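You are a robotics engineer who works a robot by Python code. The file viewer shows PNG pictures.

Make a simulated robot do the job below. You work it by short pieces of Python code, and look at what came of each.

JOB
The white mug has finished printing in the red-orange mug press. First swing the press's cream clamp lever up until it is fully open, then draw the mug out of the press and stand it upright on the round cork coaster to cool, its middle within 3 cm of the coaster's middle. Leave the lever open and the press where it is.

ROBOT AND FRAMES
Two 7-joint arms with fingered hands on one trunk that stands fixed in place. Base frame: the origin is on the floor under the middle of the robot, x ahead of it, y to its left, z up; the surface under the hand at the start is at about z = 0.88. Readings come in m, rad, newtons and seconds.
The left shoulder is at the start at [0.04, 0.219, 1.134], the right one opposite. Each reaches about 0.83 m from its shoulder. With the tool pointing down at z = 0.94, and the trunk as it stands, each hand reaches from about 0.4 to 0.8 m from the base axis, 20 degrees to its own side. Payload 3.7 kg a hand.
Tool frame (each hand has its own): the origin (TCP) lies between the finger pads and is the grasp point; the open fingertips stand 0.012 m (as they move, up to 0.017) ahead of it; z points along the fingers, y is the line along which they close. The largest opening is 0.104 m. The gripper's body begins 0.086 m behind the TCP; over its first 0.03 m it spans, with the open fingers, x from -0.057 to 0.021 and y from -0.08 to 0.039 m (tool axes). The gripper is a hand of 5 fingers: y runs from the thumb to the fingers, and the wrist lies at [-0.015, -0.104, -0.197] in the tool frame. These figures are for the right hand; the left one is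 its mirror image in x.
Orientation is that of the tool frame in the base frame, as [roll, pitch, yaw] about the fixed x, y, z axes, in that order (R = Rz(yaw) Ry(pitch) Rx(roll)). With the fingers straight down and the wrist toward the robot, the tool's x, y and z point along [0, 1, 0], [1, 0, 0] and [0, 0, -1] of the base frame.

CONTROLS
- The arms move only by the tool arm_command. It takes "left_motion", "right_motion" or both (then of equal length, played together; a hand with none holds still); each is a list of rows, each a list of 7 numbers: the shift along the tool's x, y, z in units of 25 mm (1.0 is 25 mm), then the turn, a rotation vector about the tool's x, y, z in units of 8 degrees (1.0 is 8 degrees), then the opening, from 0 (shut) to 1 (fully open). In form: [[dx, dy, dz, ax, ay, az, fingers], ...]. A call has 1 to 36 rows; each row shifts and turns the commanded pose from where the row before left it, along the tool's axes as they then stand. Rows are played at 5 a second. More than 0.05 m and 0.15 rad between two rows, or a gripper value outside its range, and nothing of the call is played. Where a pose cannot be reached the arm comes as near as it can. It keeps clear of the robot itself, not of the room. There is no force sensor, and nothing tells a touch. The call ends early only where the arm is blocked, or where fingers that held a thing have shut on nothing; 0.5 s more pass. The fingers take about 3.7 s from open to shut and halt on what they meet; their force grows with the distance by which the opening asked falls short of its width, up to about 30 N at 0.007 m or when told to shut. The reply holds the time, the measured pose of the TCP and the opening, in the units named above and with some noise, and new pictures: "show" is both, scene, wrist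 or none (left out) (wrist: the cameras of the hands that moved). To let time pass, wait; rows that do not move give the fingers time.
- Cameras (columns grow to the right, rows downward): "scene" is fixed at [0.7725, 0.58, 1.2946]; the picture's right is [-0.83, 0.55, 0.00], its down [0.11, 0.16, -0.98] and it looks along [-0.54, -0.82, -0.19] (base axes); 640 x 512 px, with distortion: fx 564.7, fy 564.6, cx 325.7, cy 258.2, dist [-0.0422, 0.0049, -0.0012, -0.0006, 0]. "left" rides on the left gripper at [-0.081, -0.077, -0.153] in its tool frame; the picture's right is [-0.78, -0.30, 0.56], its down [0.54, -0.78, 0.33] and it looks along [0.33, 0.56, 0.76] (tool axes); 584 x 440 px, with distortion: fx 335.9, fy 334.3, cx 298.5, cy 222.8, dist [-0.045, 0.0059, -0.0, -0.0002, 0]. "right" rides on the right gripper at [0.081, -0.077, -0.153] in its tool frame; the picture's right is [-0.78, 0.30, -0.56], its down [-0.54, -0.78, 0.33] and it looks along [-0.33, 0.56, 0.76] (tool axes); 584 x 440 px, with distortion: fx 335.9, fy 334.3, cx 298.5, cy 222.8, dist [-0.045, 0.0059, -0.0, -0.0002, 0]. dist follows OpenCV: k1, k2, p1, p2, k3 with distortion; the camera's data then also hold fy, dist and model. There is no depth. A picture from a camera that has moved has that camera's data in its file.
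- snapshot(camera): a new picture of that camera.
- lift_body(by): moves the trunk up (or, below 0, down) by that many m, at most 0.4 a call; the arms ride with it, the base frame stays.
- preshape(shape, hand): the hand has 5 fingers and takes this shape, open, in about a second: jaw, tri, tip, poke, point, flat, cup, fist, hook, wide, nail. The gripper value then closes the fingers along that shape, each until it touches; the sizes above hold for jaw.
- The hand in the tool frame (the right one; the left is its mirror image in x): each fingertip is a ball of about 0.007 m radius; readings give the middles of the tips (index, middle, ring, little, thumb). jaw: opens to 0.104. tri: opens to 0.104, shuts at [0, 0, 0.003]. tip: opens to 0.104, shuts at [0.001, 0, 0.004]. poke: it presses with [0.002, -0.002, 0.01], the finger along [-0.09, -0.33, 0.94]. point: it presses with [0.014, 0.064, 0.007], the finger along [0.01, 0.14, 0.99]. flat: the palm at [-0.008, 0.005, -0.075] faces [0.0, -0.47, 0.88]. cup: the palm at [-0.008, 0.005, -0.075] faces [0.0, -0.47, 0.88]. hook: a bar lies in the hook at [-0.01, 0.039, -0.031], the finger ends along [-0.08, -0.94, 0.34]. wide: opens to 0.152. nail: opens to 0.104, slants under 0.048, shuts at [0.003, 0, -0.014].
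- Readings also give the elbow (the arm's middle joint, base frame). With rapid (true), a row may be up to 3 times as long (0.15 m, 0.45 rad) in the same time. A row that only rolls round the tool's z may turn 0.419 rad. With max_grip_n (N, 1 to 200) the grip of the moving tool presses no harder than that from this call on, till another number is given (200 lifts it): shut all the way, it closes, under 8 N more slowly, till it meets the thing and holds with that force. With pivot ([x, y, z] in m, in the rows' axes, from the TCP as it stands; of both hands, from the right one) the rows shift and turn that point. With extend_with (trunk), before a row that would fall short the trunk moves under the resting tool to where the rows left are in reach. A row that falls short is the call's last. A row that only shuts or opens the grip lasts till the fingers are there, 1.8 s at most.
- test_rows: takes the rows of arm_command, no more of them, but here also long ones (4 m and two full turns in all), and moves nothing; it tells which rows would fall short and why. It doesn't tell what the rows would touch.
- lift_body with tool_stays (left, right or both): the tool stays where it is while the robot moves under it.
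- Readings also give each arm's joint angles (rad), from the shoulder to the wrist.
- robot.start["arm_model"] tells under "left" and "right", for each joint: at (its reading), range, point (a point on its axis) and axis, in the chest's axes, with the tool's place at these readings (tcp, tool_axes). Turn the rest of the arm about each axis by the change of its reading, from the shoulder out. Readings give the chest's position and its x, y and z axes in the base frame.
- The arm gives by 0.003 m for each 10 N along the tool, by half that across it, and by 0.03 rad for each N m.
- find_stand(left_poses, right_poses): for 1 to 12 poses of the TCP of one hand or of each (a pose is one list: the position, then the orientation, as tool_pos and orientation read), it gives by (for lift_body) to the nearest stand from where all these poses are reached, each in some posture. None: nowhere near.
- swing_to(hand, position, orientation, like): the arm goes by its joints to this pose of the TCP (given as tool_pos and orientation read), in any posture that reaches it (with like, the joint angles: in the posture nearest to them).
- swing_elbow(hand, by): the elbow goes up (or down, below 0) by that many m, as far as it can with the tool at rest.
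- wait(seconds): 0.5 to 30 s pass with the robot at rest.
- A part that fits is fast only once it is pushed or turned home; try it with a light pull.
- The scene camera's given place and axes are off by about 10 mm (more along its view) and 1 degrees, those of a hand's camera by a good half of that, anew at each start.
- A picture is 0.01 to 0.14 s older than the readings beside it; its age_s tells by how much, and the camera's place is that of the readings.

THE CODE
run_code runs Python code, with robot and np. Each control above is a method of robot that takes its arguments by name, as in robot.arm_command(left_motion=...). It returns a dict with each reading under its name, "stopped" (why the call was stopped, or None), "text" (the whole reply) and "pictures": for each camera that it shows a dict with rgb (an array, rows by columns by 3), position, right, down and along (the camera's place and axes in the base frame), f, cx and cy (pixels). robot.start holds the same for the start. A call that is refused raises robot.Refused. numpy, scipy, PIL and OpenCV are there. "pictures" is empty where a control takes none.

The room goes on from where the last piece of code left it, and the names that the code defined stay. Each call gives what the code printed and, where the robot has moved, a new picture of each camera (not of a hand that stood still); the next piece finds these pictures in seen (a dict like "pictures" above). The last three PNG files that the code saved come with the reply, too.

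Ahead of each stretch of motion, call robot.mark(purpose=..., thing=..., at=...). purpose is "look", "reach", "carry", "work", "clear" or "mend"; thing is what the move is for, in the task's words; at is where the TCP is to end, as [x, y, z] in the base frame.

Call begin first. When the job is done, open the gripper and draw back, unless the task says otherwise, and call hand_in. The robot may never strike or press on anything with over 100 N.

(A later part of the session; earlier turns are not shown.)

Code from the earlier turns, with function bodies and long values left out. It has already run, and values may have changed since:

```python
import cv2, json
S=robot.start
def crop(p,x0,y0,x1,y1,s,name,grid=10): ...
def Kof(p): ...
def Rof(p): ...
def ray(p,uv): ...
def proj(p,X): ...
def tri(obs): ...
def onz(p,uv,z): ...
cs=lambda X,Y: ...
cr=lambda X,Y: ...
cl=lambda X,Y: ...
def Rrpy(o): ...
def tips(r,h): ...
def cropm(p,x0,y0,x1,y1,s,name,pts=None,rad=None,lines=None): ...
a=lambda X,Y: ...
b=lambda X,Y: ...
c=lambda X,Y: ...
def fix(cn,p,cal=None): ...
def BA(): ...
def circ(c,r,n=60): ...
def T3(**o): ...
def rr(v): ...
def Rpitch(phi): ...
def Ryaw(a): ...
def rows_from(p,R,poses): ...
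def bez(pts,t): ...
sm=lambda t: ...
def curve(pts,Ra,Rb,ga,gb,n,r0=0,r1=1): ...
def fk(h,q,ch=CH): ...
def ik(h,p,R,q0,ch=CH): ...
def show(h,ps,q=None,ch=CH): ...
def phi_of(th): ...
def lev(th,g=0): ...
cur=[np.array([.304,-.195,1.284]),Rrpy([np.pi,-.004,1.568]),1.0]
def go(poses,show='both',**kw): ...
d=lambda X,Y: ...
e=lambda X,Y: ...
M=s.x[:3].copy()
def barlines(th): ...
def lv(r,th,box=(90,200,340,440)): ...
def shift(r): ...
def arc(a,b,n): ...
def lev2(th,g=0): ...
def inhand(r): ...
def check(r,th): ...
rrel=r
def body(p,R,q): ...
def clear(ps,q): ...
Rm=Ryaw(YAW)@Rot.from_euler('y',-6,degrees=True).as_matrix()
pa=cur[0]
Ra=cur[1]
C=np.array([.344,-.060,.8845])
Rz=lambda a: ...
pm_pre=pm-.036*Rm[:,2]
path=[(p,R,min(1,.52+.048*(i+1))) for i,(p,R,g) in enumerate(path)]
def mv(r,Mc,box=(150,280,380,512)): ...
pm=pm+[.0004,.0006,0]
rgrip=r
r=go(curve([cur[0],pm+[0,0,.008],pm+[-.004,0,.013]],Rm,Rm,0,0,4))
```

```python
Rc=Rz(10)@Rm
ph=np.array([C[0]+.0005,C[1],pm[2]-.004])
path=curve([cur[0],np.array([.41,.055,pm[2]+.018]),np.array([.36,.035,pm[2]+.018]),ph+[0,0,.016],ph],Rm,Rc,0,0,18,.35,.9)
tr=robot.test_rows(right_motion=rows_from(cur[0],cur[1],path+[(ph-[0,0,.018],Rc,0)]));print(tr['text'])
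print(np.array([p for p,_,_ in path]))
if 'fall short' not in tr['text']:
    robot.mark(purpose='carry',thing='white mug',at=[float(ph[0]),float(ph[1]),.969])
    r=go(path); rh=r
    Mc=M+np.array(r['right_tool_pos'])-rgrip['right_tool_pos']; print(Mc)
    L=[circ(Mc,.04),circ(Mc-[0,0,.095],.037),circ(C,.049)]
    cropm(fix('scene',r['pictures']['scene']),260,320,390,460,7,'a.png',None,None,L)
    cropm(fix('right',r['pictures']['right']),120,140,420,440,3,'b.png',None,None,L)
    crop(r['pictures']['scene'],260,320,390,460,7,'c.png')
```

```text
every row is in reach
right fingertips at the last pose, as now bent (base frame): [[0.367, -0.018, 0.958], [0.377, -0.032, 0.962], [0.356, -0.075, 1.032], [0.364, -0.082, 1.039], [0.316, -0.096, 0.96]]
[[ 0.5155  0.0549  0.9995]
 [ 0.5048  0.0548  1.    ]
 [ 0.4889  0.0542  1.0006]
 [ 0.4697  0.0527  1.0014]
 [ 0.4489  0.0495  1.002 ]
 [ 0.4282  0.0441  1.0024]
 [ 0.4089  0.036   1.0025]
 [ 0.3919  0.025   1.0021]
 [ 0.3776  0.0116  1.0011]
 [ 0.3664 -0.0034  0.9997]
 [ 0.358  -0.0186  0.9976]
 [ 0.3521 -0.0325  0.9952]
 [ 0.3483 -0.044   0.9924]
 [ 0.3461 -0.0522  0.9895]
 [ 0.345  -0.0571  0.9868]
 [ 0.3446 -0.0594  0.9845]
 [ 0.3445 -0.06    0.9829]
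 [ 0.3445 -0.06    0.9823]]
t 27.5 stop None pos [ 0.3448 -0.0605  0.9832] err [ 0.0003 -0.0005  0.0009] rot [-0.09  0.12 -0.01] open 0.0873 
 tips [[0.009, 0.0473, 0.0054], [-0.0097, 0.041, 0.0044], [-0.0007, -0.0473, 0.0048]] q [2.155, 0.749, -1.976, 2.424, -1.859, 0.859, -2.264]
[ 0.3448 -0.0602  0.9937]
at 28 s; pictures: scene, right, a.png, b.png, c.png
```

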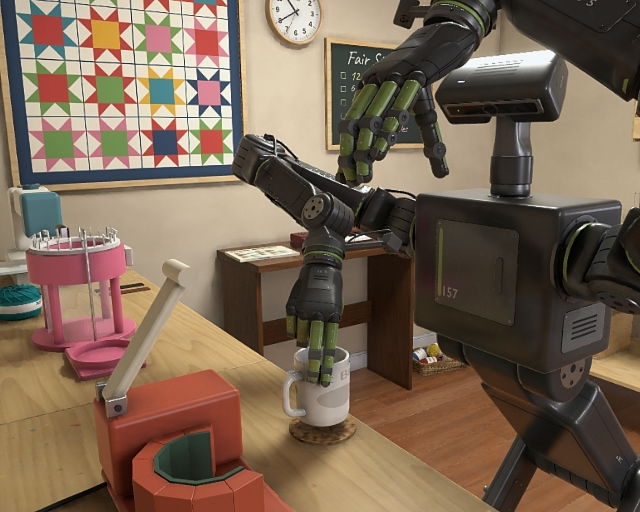

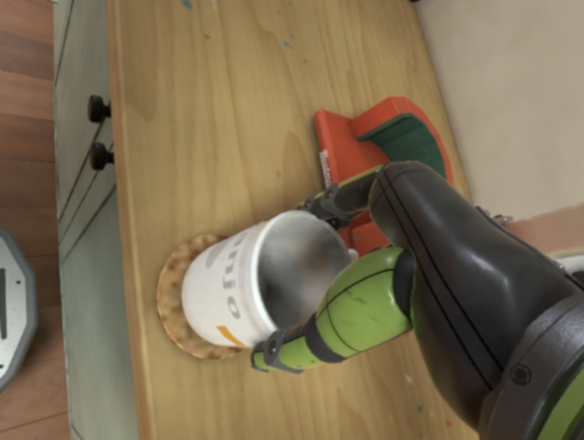

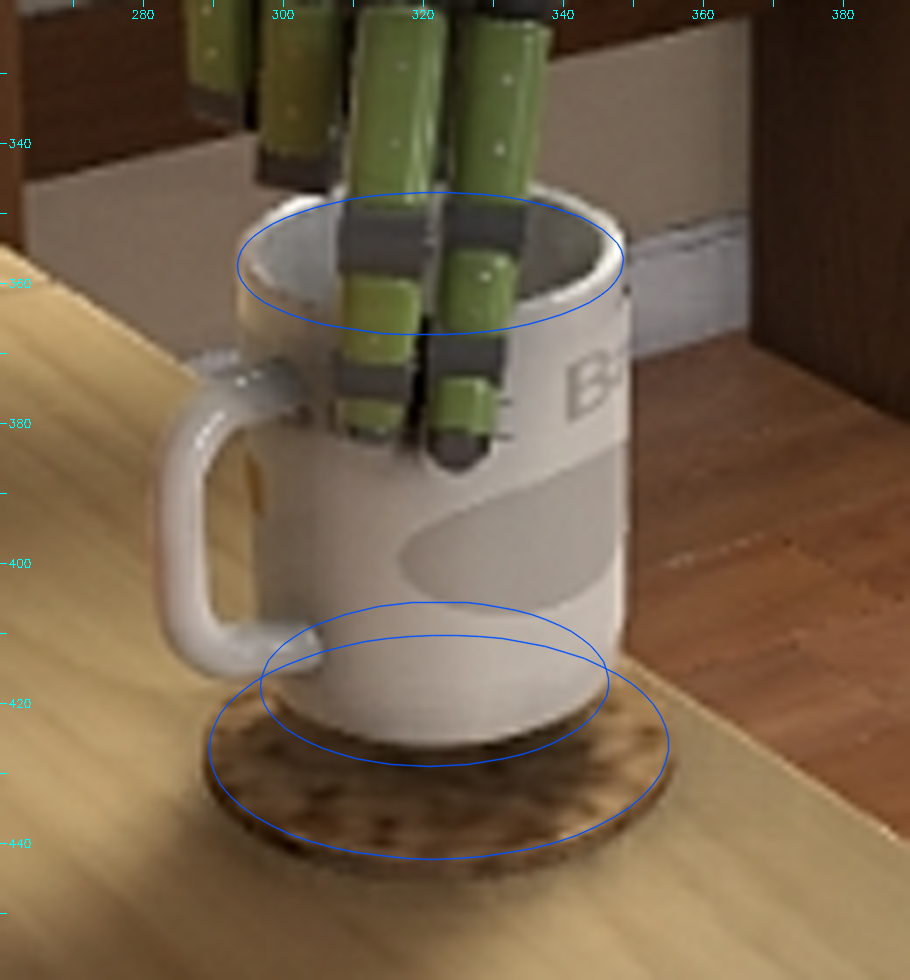

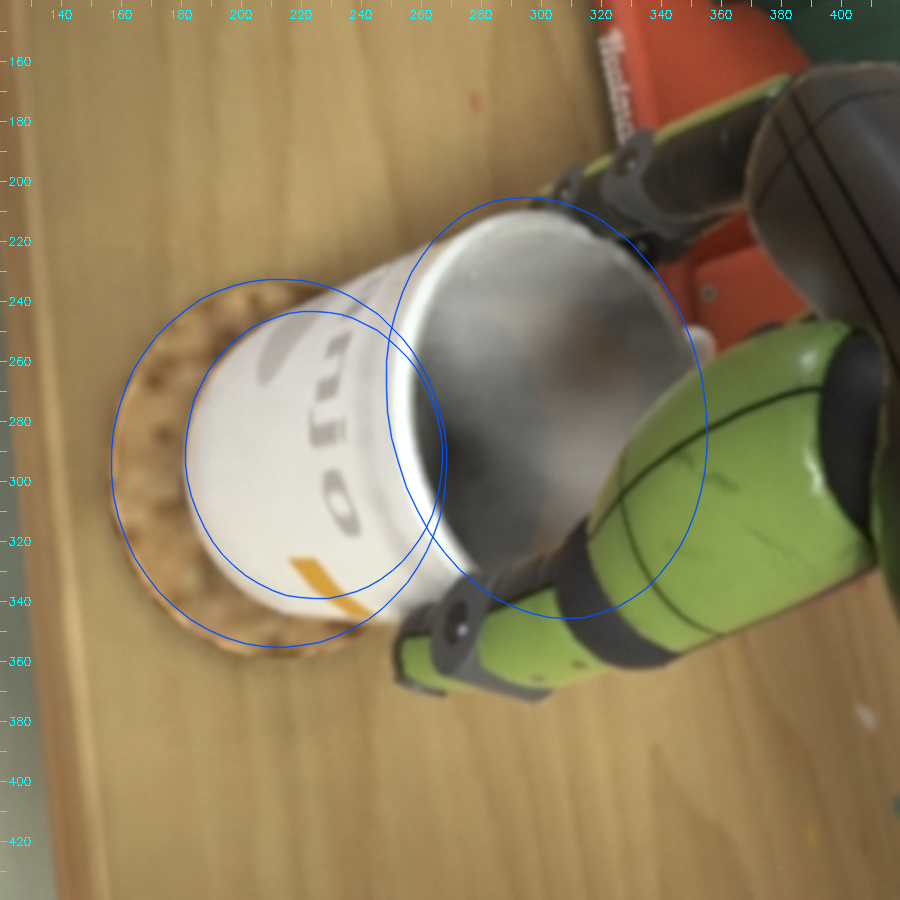

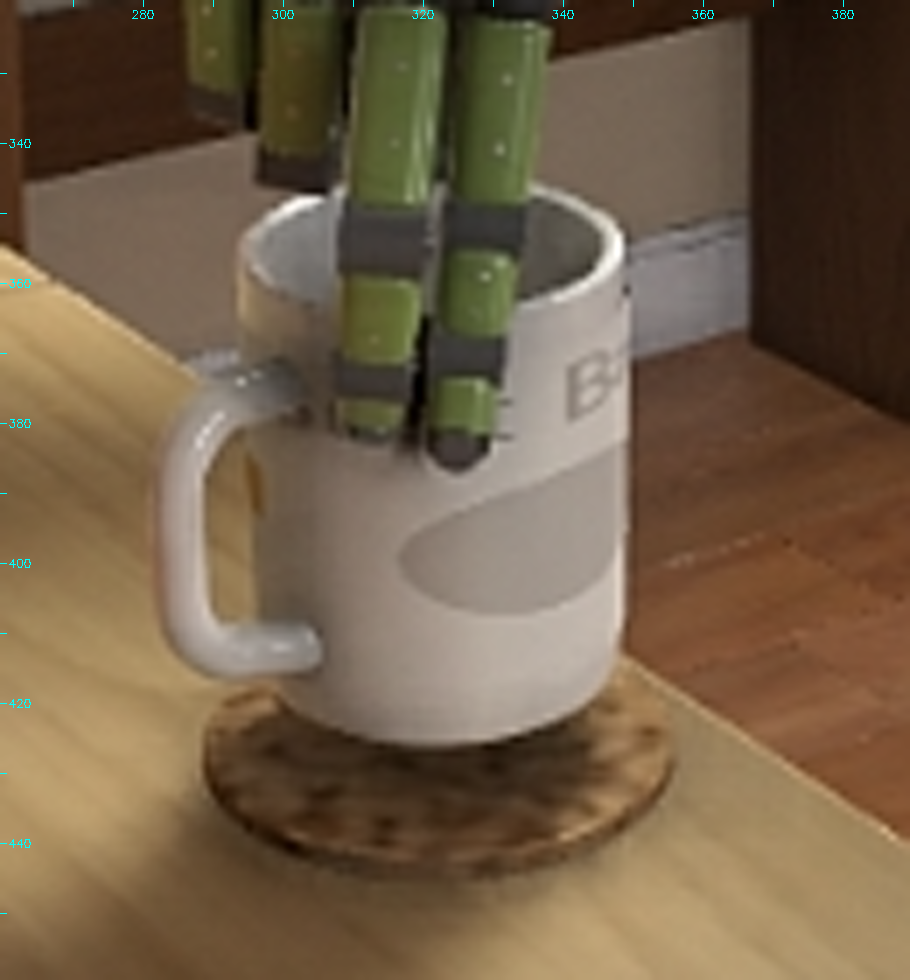

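```python
pd=ph+[0,.001,-.0172]
robot.mark(purpose='carry',thing='white mug',at=pd.tolist())
r=go(curve([cur[0],pd],Rc,Rc,0,0,6)); rd=r
def track(ra,rb,box,cam='scene',w=16):
    A,B=[cv2.cvtColor(q['pictures'][cam]['rgb'],cv2.COLOR_RGB2GRAY) for q in (ra,rb)]; x0,y0,x1,y1=box
    m=cv2.matchTemplate(B[y0-w:y1+w,x0-w:x1+w],A[y0:y1,x0:x1],cv2.TM_CCOEFF_NORMED); j,i=np.unravel_index(m.argmax(),m.shape)
    f=lambda a,b,c:.5*(a-c)/(a-2*b+c)
    if not(0<i<2*w and 0<j<2*w): return None
    return np.round([i-w+f(*m[j,i-1:i+2]),j-w+f(*m[j-1:j+2,i]),m.max()],2)
print('mug',track(rh,rd,(314,388,346,412)),'hand',track(rh,rd,(308,330,336,380)),'inhand',track(rh,rd,(210,255,250,340),'right'))
L=[circ(C,.035),circ(C,.049)]
cropm(fix('scene',r['pictures']['scene']),260,320,390,460,7,'a.png',None,None,L)
```

```text
t 29.0 stop None pos [ 0.3435 -0.0605  0.9666] err [-0.001  -0.0015  0.0015] rot [-0.05 -0.12  0.13] open 0.0868 
 tips [[0.009, 0.0473, 0.0054], [-0.0073, 0.0407, 0.004], [0.0008, -0.0463, 0.0034]] q [2.108, 0.74, -1.99, 2.433, -1.944, 0.859, -2.22]
mug [0.44 9.96 0.95] hand [ 1.21 10.15  0.92] inhand [-0.73 -0.23  0.98]
at 29 s; pictures: scene, right, a.png
```

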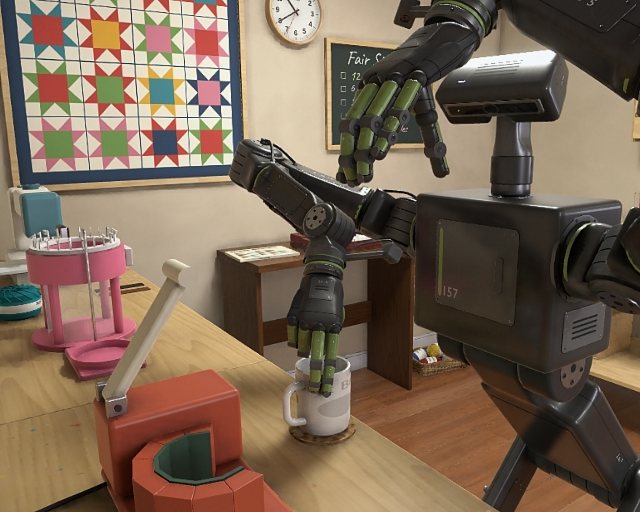

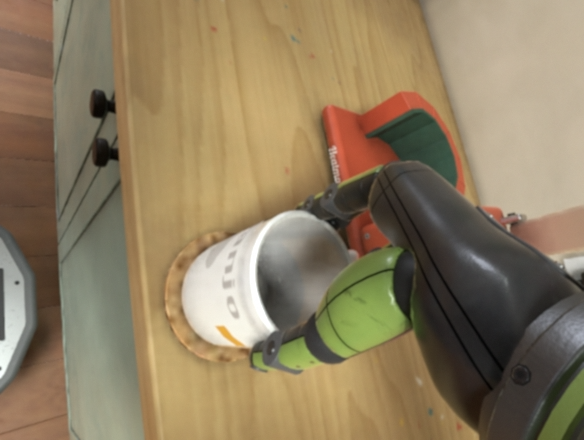

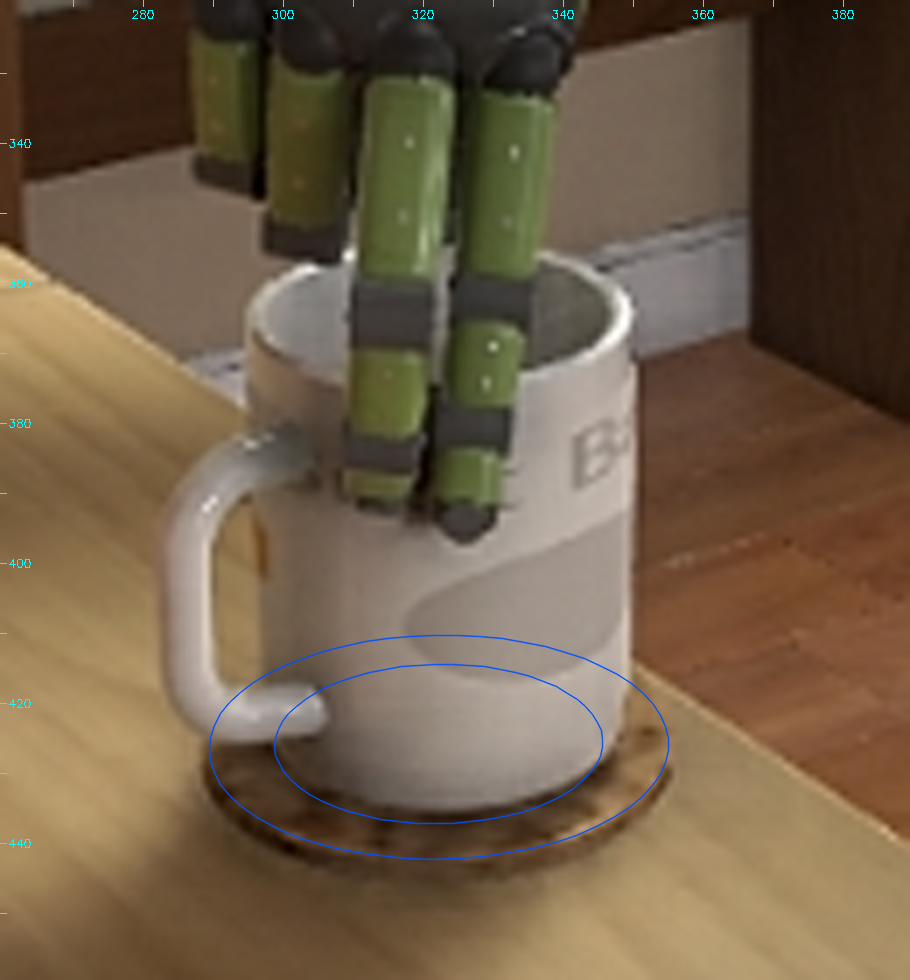

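```python
pe=np.array([.36,-.11,1.12])
path=[(pd,Rc,1)]+curve([pd,pd+[0,0,.07],pd+[.005,-.005,.11],pe],Rc,Rz(-8)@Rc,1,1,11,.4,1)
tr=robot.test_rows(right_motion=rows_from(cur[0],cur[1],path));print(tr['text'])
if 'fall short' not in tr['text']:
    robot.mark(purpose='clear',thing='white mug',at=pe.tolist())
    r=go(path)
    print('mug moved px',track(rd,r,(314,400,346,424)))
    print('lever since release',track(rrel,r,(135,295,175,345)),'press',track(S,r,(96,420,135,480)),track(S,r,(140,484,235,505),w=5))
    Mf=np.array([C[0],C[1],C[2]+.094])
    L=[circ(C,.049),circ(Mf,.04)]
    cropm(fix('scene',r['pictures']['scene']),260,320,390,460,7,'a.png',None,None,L)
    cropm(fix('right',r['pictures']['right']),60,140,360,440,3,'b.png',None,None,L)
    sl=robot.snapshot(camera='left'); crop(sl['pictures']['left'],344,0,584,360,3,'c.png')
```

```text
every row is in reach
right fingertips at the last pose, as now bent (base frame): [[0.387, -0.07, 1.114], [0.395, -0.087, 1.118], [0.369, -0.126, 1.189], [0.377, -0.135, 1.194], [0.326, -0.143, 1.117]]
t 33.7 stop None pos [ 0.3599 -0.1116  1.1219] err [-0.0001 -0.0016  0.0019] rot [ 0.13 -0.24  0.02] open 0.0971 
 tips [[0.0094, 0.0577, 0.0029], [-0.0082, 0.0591, 0.004], [-0.0005, -0.0595, 0.0009]] q [2.449, 0.897, -1.82, 2.231, -1.295, 1.093, -2.59]
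mug moved px [-0.07  0.16  0.96]
lever since release [0.02 0.03 1.  ] press [-0.08 -0.05  0.99] [-0.01  0.02  0.99]
at 36 s; pictures: scene, right, a.png, b.png, c.png
```

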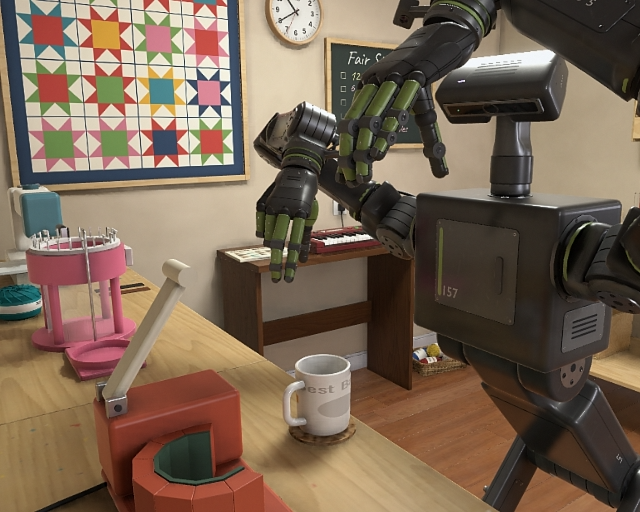

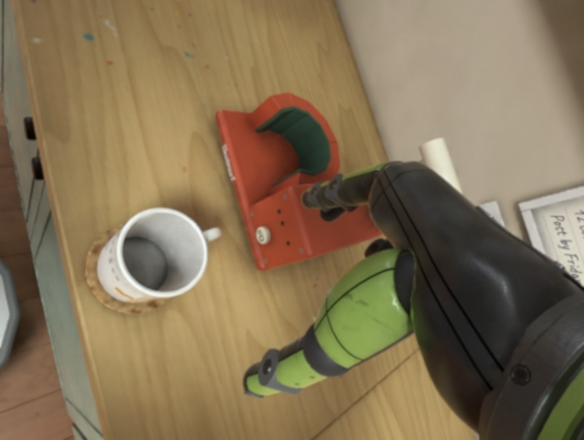

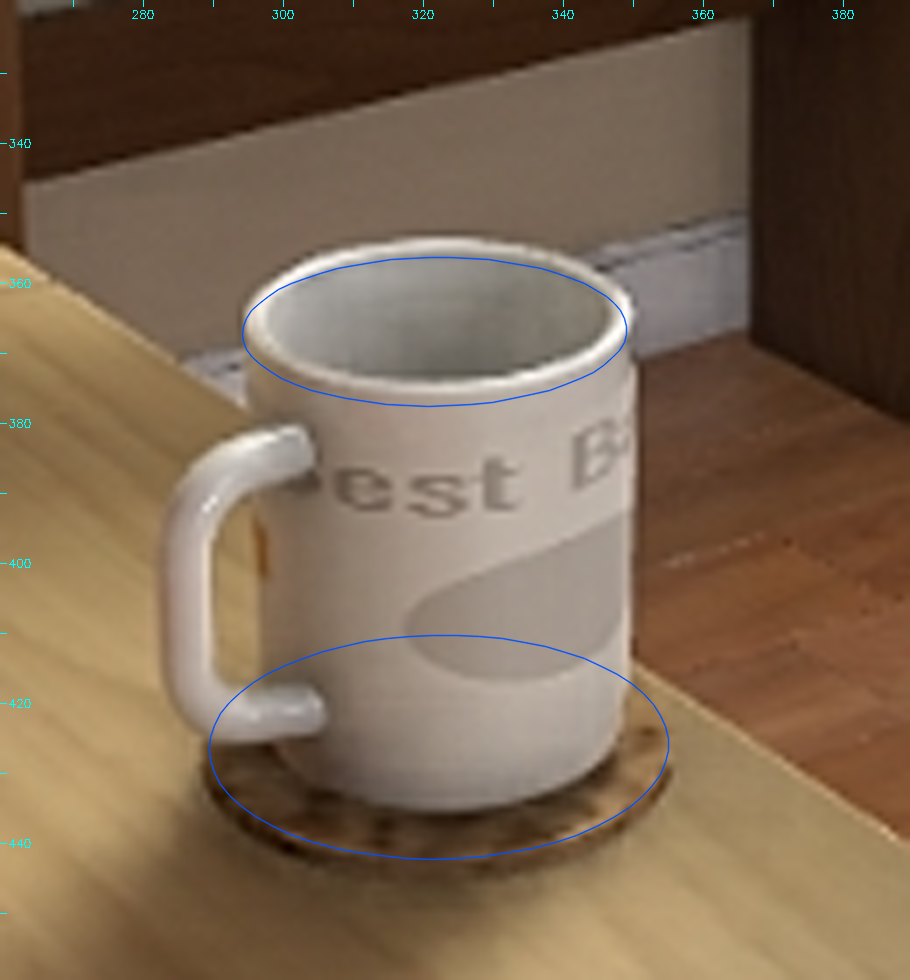

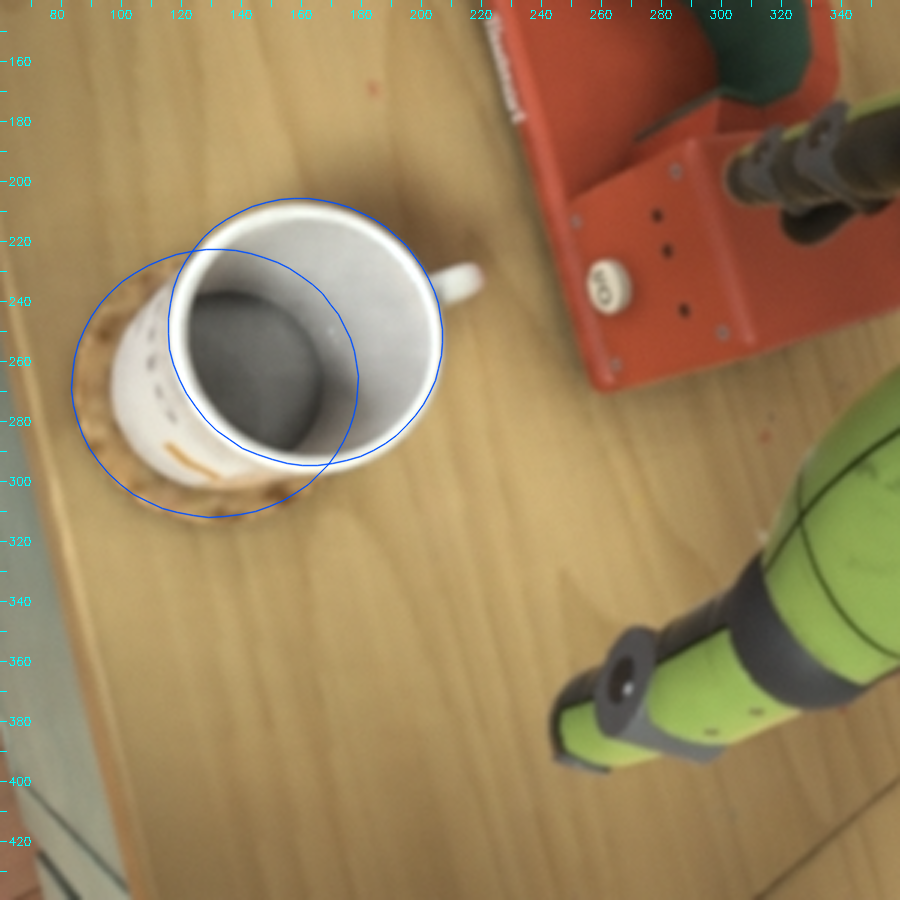

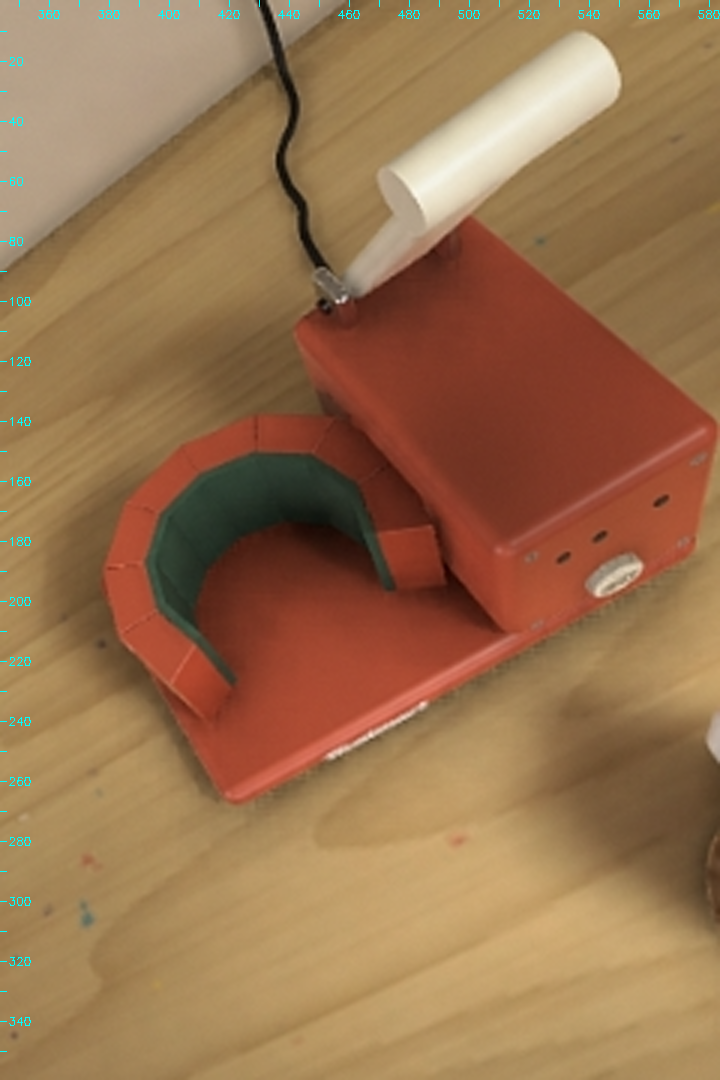

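Request:
hand_in()

```text
Handed in.
```

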